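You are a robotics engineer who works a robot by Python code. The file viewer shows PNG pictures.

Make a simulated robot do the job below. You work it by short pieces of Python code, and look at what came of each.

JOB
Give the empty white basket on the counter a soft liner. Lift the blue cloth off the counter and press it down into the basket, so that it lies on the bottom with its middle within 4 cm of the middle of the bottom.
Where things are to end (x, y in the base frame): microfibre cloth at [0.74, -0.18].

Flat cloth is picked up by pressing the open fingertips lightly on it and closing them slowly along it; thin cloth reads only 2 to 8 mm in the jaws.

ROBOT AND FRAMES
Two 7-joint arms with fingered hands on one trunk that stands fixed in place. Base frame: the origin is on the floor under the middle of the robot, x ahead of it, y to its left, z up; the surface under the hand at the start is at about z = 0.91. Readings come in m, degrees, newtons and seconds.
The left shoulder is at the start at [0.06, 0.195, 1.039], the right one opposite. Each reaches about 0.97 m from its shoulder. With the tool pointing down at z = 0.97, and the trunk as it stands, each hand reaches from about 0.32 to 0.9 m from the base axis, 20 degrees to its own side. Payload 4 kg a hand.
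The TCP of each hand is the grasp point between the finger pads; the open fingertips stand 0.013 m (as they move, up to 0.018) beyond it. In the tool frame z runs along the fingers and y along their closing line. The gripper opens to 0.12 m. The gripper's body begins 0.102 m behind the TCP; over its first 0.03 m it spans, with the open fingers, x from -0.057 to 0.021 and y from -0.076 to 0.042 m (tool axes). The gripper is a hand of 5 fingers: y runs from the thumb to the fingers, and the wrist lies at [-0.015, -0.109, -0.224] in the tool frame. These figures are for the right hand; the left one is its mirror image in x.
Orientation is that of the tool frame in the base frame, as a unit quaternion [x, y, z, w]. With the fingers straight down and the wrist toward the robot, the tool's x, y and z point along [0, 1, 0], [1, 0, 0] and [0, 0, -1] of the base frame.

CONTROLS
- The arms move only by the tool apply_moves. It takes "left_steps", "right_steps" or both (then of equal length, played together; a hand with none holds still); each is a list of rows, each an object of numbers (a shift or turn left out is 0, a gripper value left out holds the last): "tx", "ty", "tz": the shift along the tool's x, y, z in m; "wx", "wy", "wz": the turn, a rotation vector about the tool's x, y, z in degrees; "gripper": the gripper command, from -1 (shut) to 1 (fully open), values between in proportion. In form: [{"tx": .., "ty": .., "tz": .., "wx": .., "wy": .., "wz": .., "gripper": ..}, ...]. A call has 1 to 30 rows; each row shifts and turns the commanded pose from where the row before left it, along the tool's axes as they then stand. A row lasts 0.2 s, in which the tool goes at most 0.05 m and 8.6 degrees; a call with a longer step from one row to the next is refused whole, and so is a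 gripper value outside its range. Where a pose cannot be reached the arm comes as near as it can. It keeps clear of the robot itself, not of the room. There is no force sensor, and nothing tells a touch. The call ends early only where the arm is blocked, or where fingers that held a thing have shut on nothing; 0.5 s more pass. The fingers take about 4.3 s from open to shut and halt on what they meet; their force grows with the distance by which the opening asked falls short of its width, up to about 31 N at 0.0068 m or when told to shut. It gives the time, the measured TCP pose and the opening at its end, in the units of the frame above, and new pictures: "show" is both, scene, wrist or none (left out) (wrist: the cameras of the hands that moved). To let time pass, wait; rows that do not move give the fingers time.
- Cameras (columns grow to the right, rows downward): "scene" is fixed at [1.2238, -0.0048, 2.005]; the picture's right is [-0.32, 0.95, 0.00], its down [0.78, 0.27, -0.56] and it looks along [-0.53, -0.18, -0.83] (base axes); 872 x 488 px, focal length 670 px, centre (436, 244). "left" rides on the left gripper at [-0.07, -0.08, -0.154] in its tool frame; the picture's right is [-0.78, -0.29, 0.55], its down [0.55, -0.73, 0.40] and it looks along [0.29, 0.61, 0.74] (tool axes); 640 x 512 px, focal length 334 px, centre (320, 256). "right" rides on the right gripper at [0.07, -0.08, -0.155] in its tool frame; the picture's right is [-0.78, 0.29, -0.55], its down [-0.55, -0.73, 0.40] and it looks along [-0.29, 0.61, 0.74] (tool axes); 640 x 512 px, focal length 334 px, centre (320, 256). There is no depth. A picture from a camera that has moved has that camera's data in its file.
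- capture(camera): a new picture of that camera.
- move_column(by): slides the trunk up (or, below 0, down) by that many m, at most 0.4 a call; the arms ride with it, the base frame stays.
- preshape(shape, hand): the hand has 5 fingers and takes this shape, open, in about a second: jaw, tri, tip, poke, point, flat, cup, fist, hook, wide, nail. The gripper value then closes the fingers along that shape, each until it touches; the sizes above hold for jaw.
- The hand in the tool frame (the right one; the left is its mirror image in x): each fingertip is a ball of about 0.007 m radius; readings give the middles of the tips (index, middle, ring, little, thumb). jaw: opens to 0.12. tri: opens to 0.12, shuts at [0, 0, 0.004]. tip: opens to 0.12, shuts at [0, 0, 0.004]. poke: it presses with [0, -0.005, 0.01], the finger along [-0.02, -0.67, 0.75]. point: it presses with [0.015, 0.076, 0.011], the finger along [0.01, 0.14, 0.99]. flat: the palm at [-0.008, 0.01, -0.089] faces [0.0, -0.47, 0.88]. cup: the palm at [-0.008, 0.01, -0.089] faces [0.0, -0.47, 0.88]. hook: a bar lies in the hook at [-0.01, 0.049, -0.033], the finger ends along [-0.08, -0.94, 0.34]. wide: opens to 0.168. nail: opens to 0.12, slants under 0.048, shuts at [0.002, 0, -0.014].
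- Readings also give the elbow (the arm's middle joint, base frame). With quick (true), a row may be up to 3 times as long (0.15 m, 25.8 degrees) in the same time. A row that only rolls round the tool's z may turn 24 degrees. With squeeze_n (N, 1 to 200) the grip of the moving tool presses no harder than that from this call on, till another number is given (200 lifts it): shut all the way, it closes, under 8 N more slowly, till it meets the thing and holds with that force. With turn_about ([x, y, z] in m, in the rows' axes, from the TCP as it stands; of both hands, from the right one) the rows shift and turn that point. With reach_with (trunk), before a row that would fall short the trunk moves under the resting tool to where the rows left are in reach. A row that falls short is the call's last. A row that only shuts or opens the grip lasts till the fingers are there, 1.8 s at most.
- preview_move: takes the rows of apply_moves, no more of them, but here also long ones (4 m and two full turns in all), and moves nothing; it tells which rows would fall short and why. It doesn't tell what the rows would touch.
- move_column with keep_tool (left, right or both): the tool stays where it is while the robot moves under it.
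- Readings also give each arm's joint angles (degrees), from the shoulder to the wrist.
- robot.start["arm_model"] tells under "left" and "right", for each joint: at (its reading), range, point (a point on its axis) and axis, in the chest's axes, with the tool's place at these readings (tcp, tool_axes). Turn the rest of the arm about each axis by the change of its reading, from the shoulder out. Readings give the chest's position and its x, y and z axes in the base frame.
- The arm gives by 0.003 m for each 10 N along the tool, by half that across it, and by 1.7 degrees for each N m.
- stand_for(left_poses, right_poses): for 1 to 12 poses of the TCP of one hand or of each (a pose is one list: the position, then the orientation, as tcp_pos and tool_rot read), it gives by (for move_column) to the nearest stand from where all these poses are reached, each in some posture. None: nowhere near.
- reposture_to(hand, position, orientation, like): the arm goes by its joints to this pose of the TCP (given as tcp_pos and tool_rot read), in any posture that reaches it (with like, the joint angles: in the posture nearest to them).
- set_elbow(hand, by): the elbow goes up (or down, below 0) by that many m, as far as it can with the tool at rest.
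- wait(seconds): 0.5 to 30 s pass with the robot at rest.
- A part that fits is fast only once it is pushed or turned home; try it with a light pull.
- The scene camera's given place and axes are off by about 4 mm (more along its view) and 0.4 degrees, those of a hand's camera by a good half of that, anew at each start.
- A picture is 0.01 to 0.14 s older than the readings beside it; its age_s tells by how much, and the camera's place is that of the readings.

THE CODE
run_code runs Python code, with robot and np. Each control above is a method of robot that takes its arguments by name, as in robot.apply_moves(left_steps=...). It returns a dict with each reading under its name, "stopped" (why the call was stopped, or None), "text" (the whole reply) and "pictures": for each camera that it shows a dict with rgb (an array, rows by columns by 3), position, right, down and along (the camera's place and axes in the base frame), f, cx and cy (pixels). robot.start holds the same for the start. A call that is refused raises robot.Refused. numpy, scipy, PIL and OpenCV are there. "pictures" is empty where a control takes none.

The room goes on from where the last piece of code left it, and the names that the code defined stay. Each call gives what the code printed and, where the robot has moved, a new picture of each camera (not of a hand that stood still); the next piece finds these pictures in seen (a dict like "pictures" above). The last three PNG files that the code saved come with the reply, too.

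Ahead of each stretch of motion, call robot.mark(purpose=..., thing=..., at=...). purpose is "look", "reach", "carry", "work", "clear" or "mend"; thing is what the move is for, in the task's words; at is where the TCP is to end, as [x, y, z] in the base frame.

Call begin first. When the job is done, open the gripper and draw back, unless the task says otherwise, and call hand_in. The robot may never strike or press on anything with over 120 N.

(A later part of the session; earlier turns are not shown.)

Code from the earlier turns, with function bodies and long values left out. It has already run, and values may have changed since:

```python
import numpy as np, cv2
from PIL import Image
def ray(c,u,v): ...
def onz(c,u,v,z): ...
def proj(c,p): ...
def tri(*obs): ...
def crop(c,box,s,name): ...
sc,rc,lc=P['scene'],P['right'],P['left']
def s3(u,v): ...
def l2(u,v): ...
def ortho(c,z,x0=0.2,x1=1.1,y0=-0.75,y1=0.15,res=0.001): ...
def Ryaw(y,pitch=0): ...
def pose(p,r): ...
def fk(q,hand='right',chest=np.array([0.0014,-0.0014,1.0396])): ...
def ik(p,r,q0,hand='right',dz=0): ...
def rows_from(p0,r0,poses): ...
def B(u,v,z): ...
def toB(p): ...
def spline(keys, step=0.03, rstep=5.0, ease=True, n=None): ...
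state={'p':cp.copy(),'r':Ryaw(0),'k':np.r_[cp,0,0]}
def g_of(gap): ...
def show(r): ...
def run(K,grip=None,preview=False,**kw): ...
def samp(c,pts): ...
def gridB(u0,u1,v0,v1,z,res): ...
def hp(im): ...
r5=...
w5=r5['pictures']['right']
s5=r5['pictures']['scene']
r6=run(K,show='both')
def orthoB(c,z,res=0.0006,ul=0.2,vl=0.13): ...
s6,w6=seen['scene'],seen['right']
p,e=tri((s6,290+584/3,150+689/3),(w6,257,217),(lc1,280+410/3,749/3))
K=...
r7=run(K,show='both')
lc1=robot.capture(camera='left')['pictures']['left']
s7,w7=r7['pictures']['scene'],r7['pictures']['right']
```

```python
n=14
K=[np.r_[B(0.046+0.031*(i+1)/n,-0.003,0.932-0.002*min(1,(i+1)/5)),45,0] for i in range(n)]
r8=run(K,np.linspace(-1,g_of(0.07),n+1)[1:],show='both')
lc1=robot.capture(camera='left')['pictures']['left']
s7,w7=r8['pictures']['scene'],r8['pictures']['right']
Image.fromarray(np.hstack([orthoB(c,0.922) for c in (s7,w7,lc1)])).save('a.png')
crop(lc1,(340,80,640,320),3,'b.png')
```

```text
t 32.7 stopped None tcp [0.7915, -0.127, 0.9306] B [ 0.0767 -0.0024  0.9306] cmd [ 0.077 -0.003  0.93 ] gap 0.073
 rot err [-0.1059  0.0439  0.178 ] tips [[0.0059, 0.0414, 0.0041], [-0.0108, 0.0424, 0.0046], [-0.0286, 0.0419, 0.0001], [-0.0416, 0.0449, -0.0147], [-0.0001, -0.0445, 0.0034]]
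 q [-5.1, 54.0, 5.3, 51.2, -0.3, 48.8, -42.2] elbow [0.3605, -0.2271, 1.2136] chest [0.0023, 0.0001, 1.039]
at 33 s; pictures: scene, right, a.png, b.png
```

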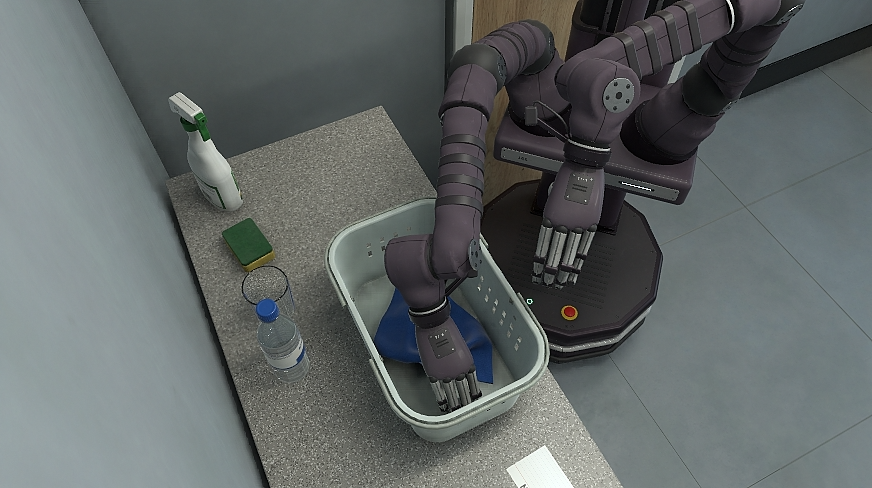

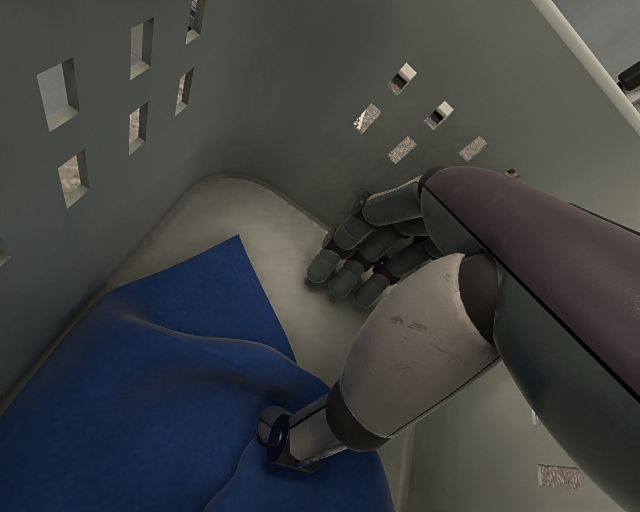

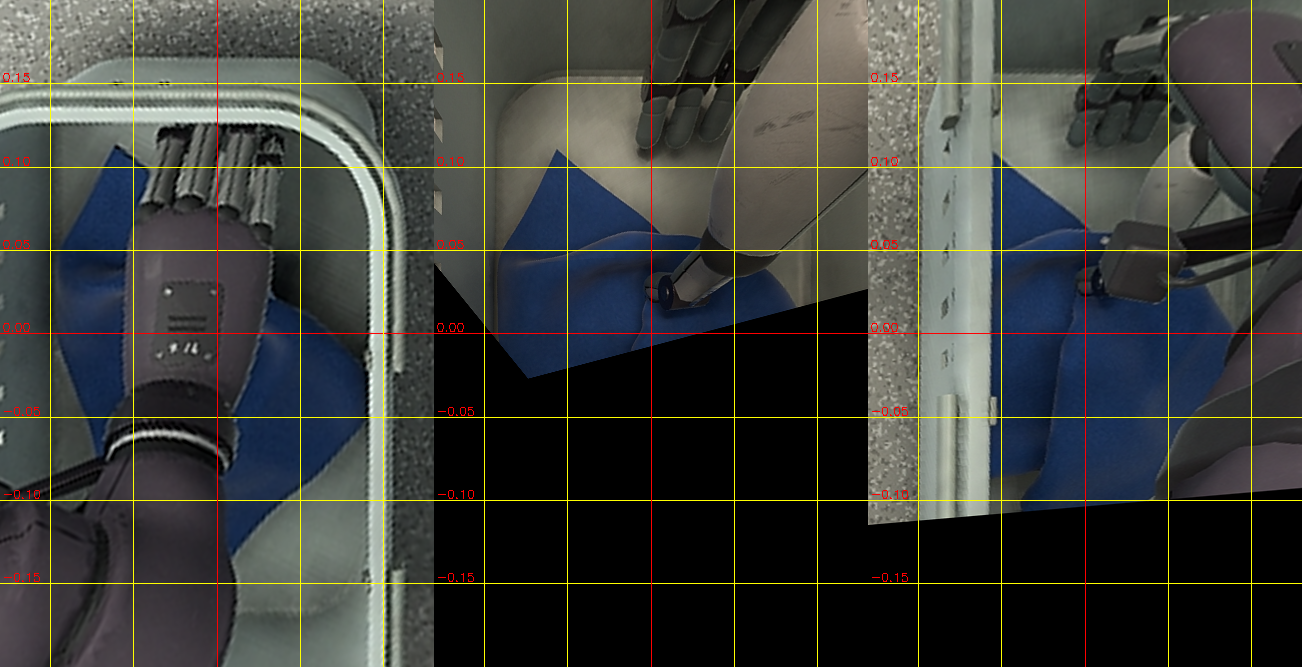

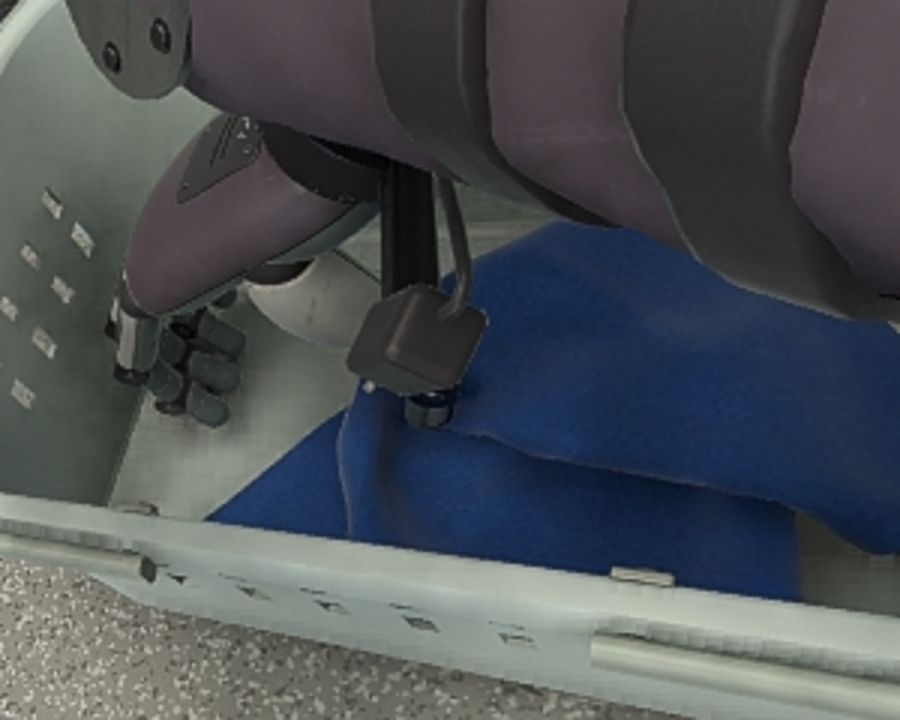

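```python
robot.mark(purpose='clear',thing='blue cloth',at=list(map(float,B(0.0,-0.005,1.01))))
K=spline([state['k'],np.r_[B(0.072,-0.003,0.955),45,0],np.r_[B(0.045,-0.004,0.985),45,0],np.r_[B(0.0,-0.005,1.01),45,0]],step=0.02)
r9=run(K,show='both')
lc1=robot.capture(camera='left')['pictures']['left']
s7,w7=r9['pictures']['scene'],r9['pictures']['right']
Image.fromarray(np.hstack([orthoB(c,0.922) for c in (s7,w7,lc1)])).save('a.png')
crop(lc1,(340,80,640,320),3,'b.png')
crop(w7,(60,200,420,512),3,'c.png')
```

```text
t 34.8 stopped None tcp [0.7382, -0.1838, 1.0116] B [-0.0012 -0.0042  1.0116] cmd [ 0.    -0.005  1.01 ] gap 0.0709
 rot err [-0.2554 -0.0182  0.134 ] tips [[0.0059, 0.0414, 0.0041], [-0.0108, 0.0424, 0.0046], [-0.0284, 0.0434, 0.0003], [-0.0416, 0.0449, -0.0147], [0.0009, -0.0431, 0.0034]]
 q [-2.9, 38.9, 4.9, 62.6, 2.0, 52.4, -44.4] elbow [0.3128, -0.2649, 1.2791] chest [0.0021, -0.0001, 1.039]
at 35 s; pictures: scene, right, a.png, b.png, c.png
```

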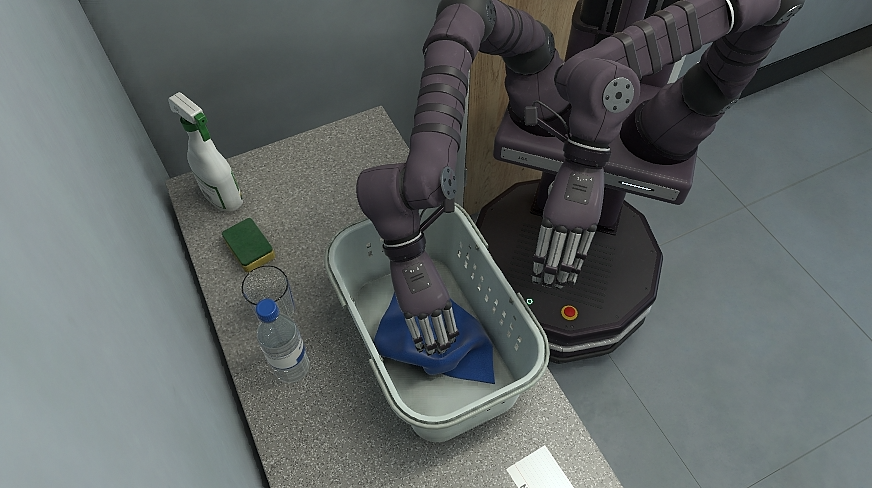

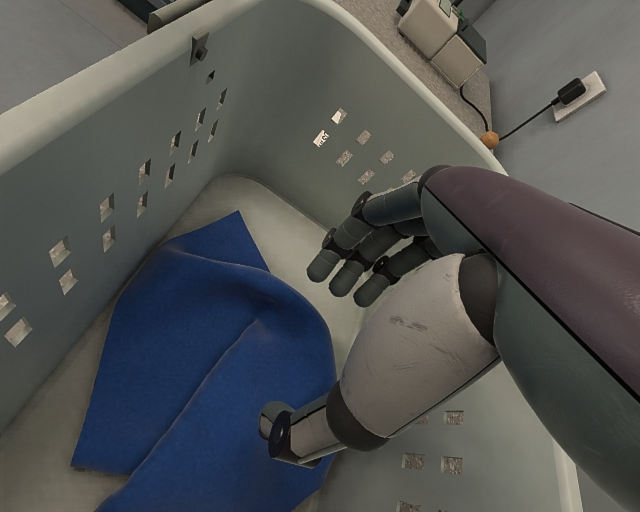

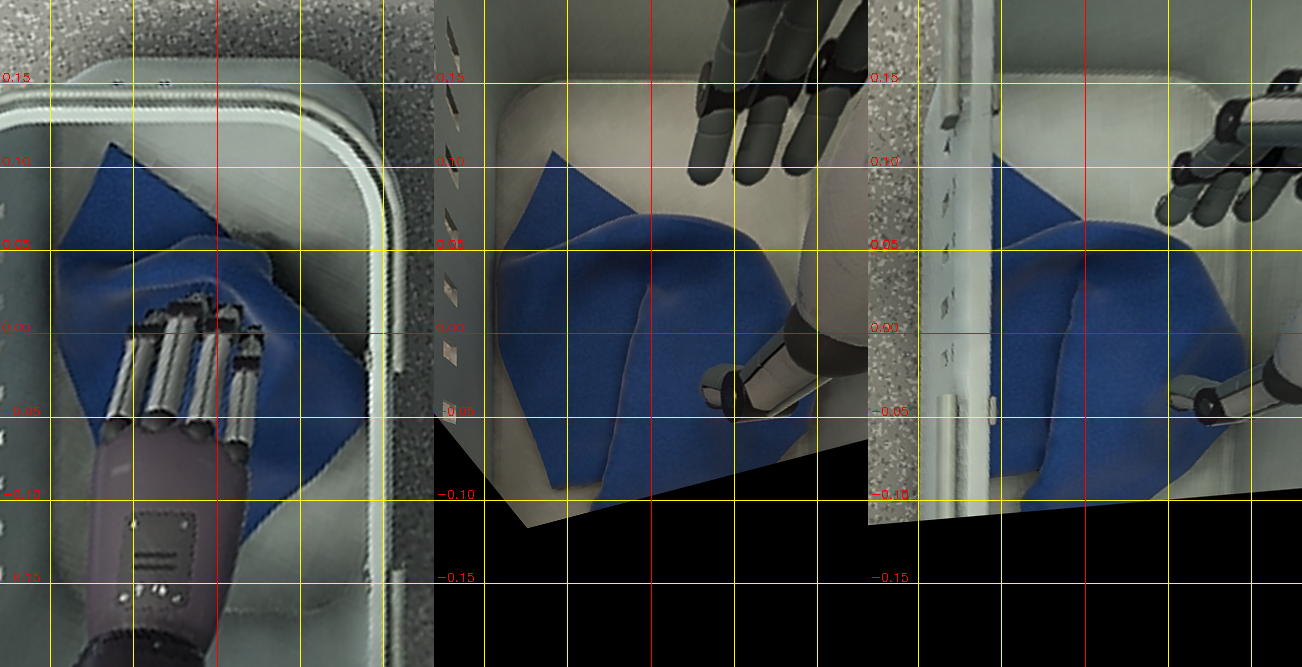

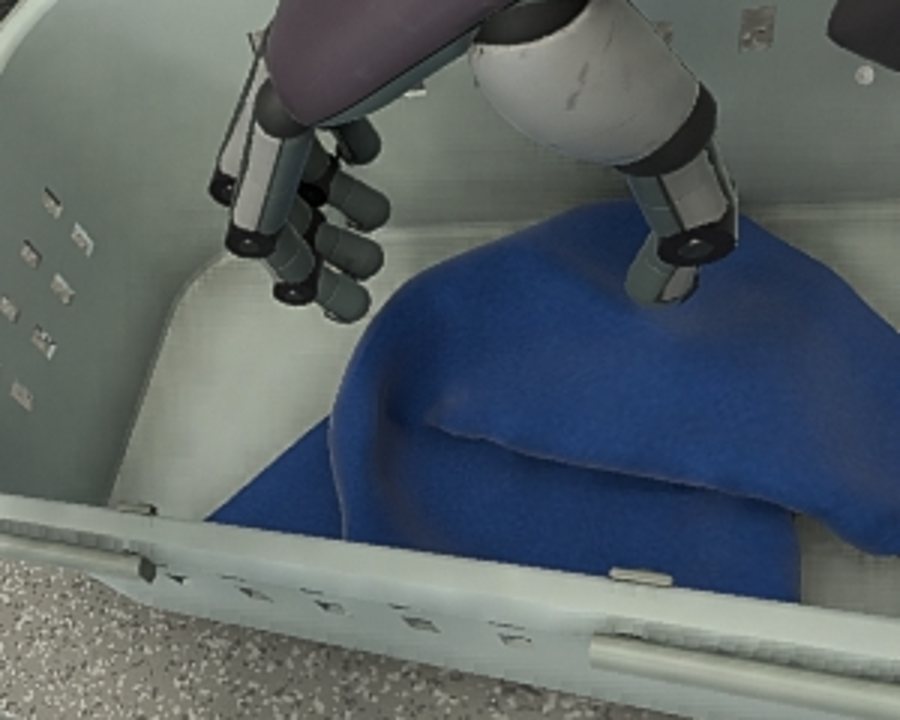

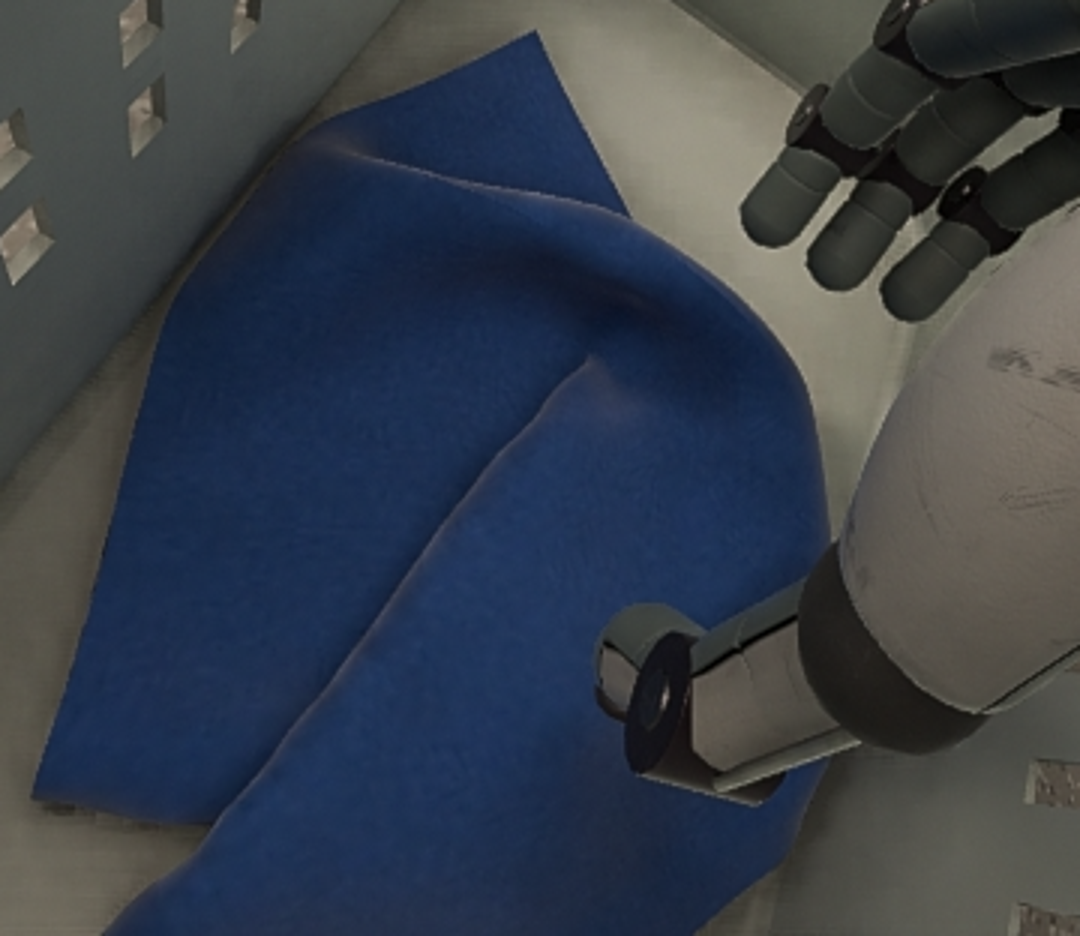

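```python
robot.mark(purpose='work',thing='blue cloth: press its middle down on the bottom',at=list(map(float,B(0.0,-0.004,0.932))))
K=[np.r_[B(u,-0.004,z),45,0] for u,z in [(-0.002,1.002),(-0.003,0.985),(-0.002,0.966),(-0.001,0.951),(0,0.941),(0,0.935),(0,0.931)]]
r10=run(K,show='both')
lc1=robot.capture(camera='left')['pictures']['left']
crop(lc1,(340,80,640,320),3,'b.png')
```

```text
t 36.7 stopped None tcp [0.7369, -0.1812, 0.9345] B [-0.0002 -0.0015  0.9345] cmd [ 0.    -0.004  0.931] gap 0.0709
 rot err [-0.4052 -0.0802  0.0282] tips [[0.0056, 0.0422, 0.0052], [-0.0102, 0.0418, 0.0042], [-0.0284, 0.0434, 0.0003], [-0.0416, 0.0449, -0.0147], [0.0009, -0.0431, 0.0034]]
 q [-0.1, 41.7, 5.3, 69.4, 3.8, 43.0, -48.6] elbow [0.3228, -0.2715, 1.2655] chest [0.0017, -0.0, 1.0391]
at 37 s; pictures: scene, right, b.png
```

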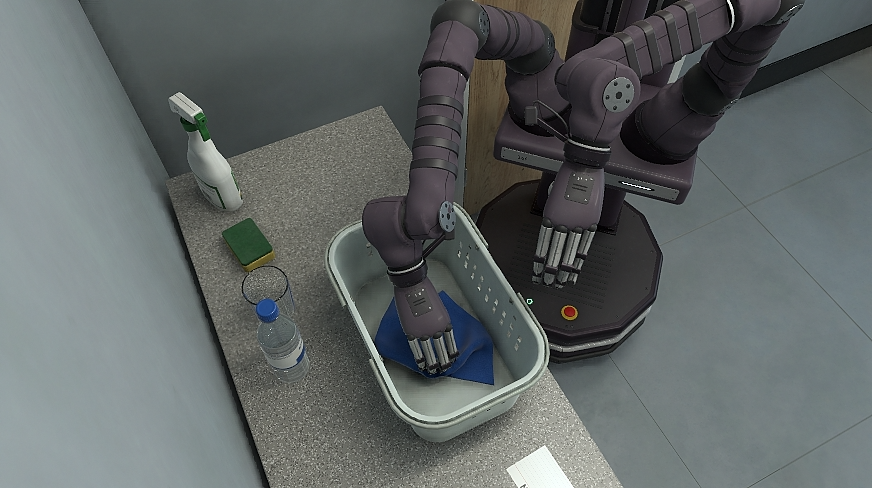

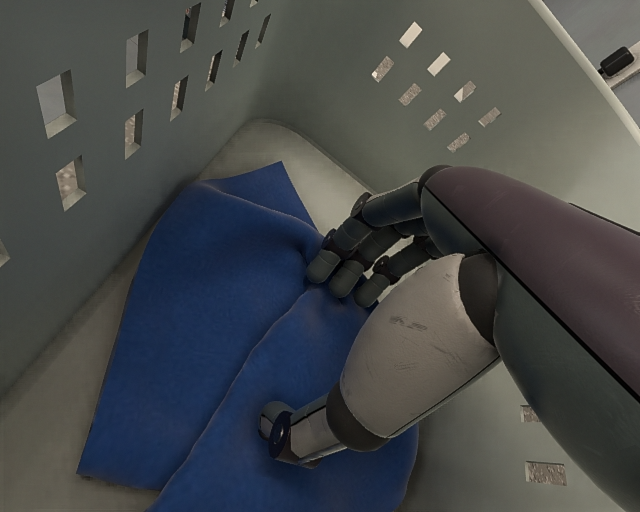

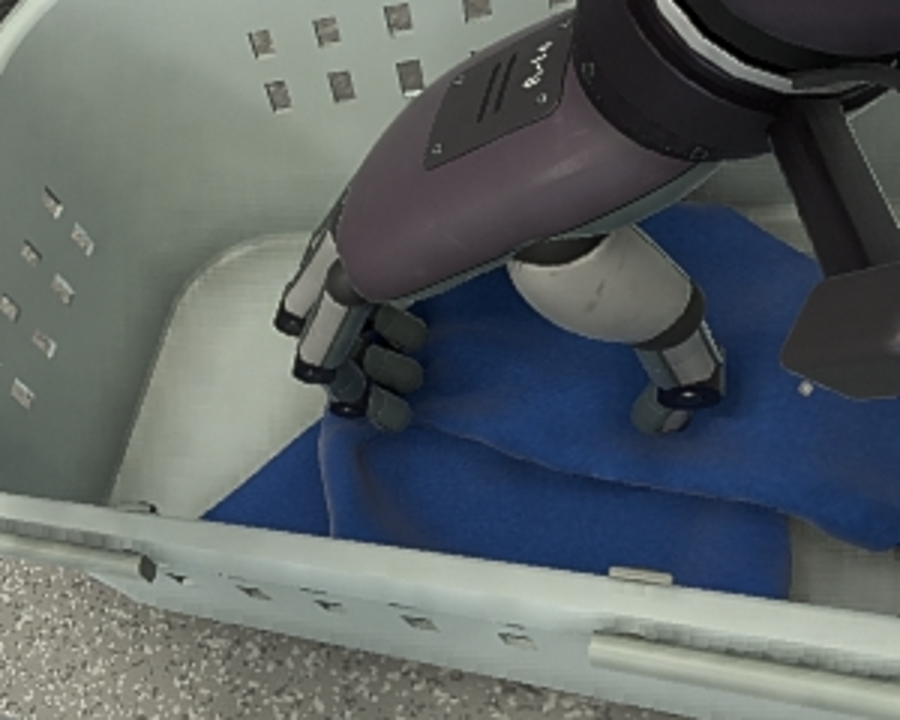

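```python
end=B(-0.24,0.0,1.2)
robot.mark(purpose='clear',thing='blue cloth',at=list(map(float,end)))
K=spline([state['k'],np.r_[B(0,-0.004,1.0),45,0],np.r_[B(-0.02,-0.004,1.11),45,0],np.r_[B(-0.1,-0.003,1.185),42,-3],np.r_[end,35,-3]],step=0.03)
g=np.clip(g_of(0.07)+0.09*np.maximum(0,np.arange(len(K))-2),-1,1)
pv=robot.preview_move(right_steps=rows_from(state['p'],state['r'],[(k[:3],Ryaw(k[3],k[4])) for k in K]))['text'];print(len(K),pv)
if pv.startswith('every row'):
    r11=run(K,g,show='both')
    sf=robot.capture(camera='scene')['pictures']['scene'];wf=r11['pictures']['right']
    lf=robot.capture(camera='left')['pictures']['left']
    Image.fromarray(np.hstack([orthoB(c,0.925) for c in (sf,wf,lf)])).save('a.png')
    crop(sf,(290,170,570,450),3,'b.png')
    G=gridB(-0.17,0.17,-0.105,0.105,0.927,0.001);im=samp(sf,G).astype(int)
    m=(im[...,2]>im[...,0]+25)&(im[...,2]>im[...,1]+12)
    cen=G[m].mean(0);print('centroid',cen,toB(cen),'area',m.sum()*1e-6,'off',np.linalg.norm(cen[:2]-[0.74,-0.18]))
    d=np.abs(np.array(sf['rgb']).astype(int)-np.array(sc['rgb']).astype(int)).clip(0,85)*3
    Image.fromarray(d.astype(np.uint8)).save('c.png')
```

```text
17 every row is in reach
right fingertips at the last pose, as now bent (base frame): [[0.598, -0.323, 1.198], [0.608, -0.337, 1.199], [0.618, -0.35, 1.203], [0.627, -0.361, 1.218], [0.532, -0.377, 1.196]]
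t 40.6 stopped None tcp [0.5674, -0.3535, 1.2027] B [-0.2419 -0.0014  1.2027] cmd [-0.24  0.    1.2 ] gap 0.1194
 rot err [ 0.0268 -0.0008 -0.0756] tips [[0.0062, 0.0672, 0.0059], [-0.0109, 0.067, 0.0043], [-0.0289, 0.0667, 0.0003], [-0.0434, 0.0691, -0.0176], [0.0, -0.0667, 0.0023]]
 q [5.9, 6.7, 2.2, 72.6, 7.0, 69.3, -45.3] elbow [0.1369, -0.3179, 1.3642] chest [0.0015, -0.0005, 1.039]
centroid [ 0.7179 -0.1819  0.927 ] [-0.014   0.0116  0.927 ] area 0.028714 off 0.02217814964777503
at 41 s; pictures: scene, right, a.png, b.png, c.png
```

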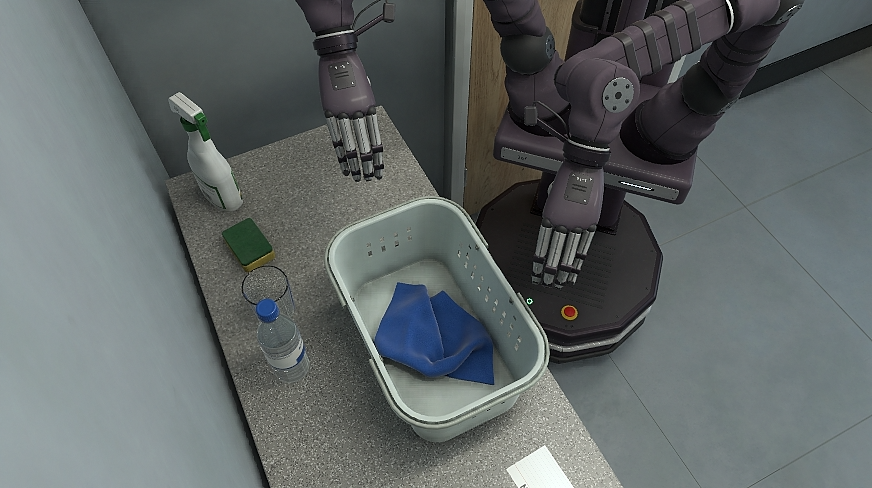

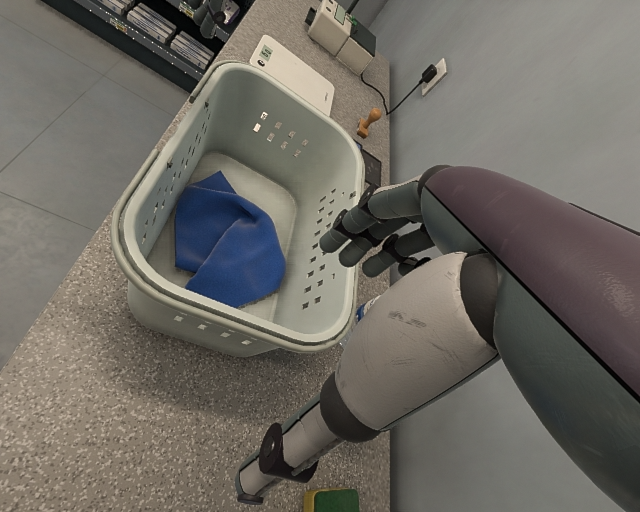

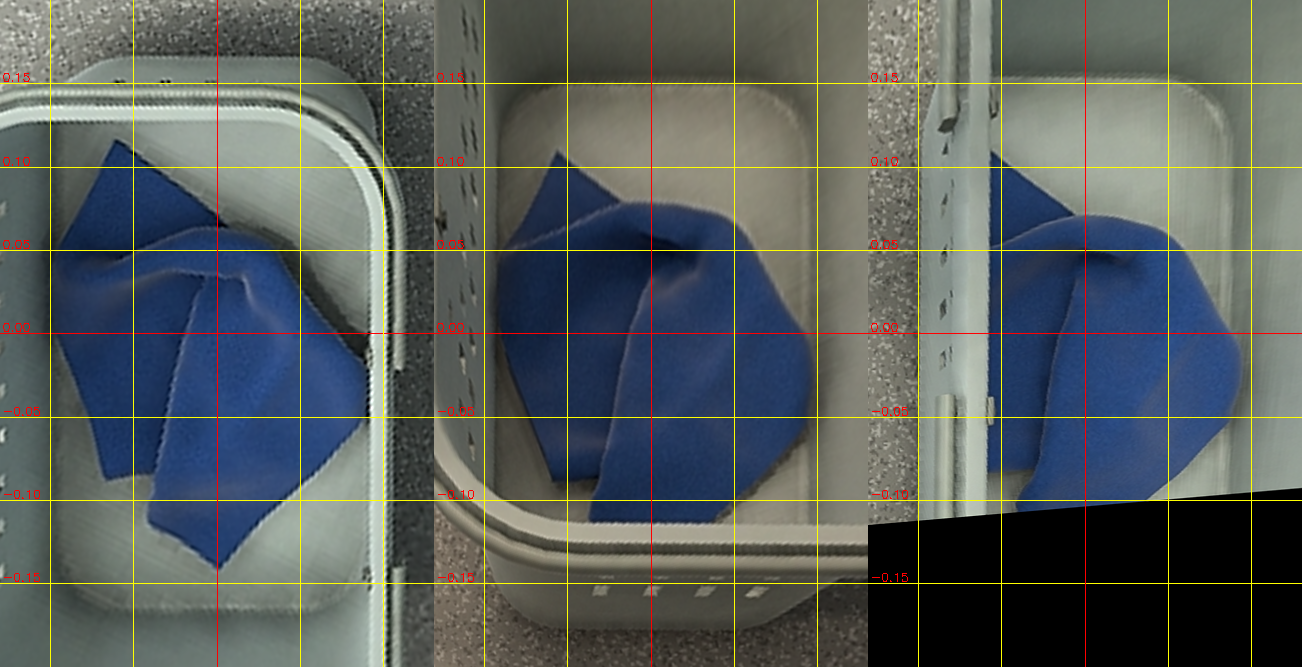

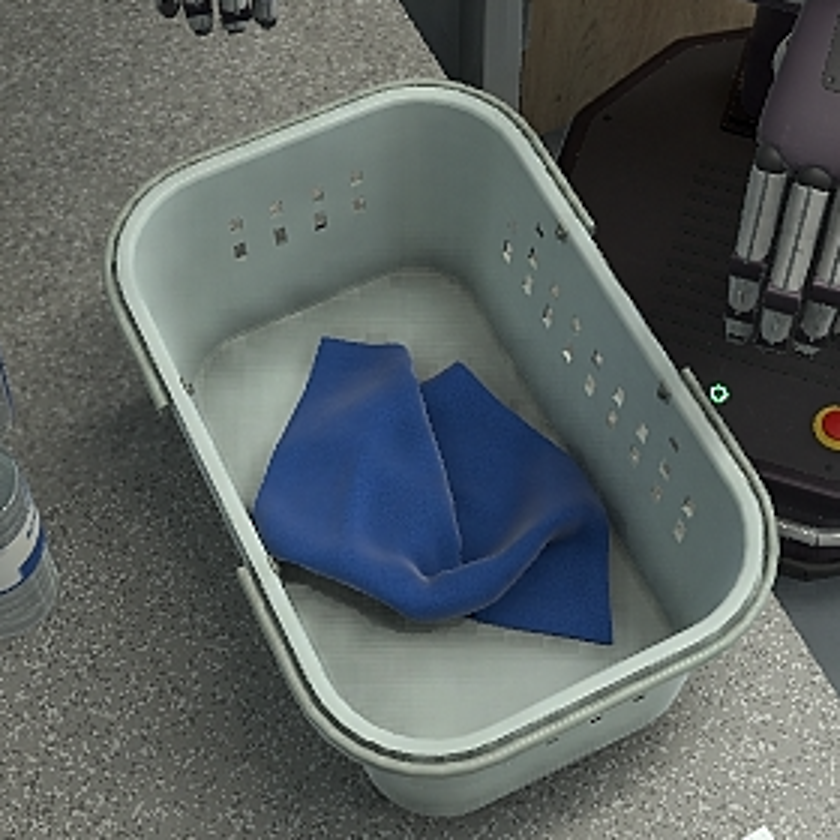

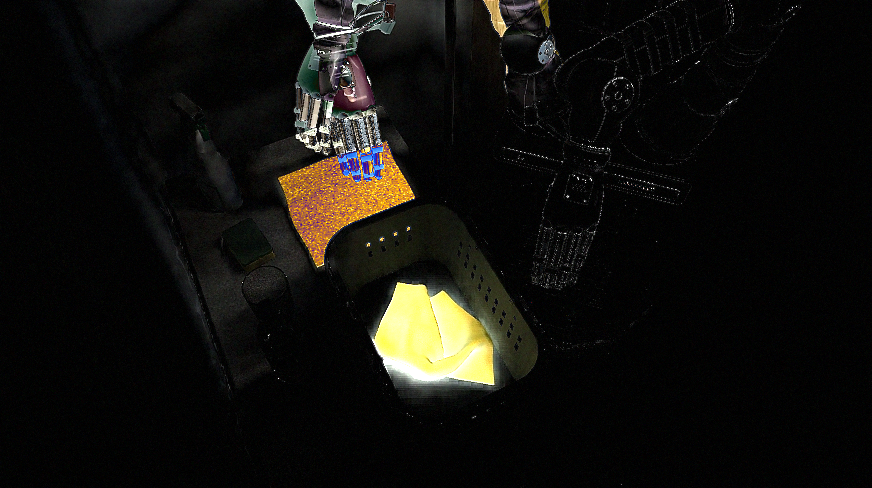

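Request:
hand_in()

```text
Handed in.
```

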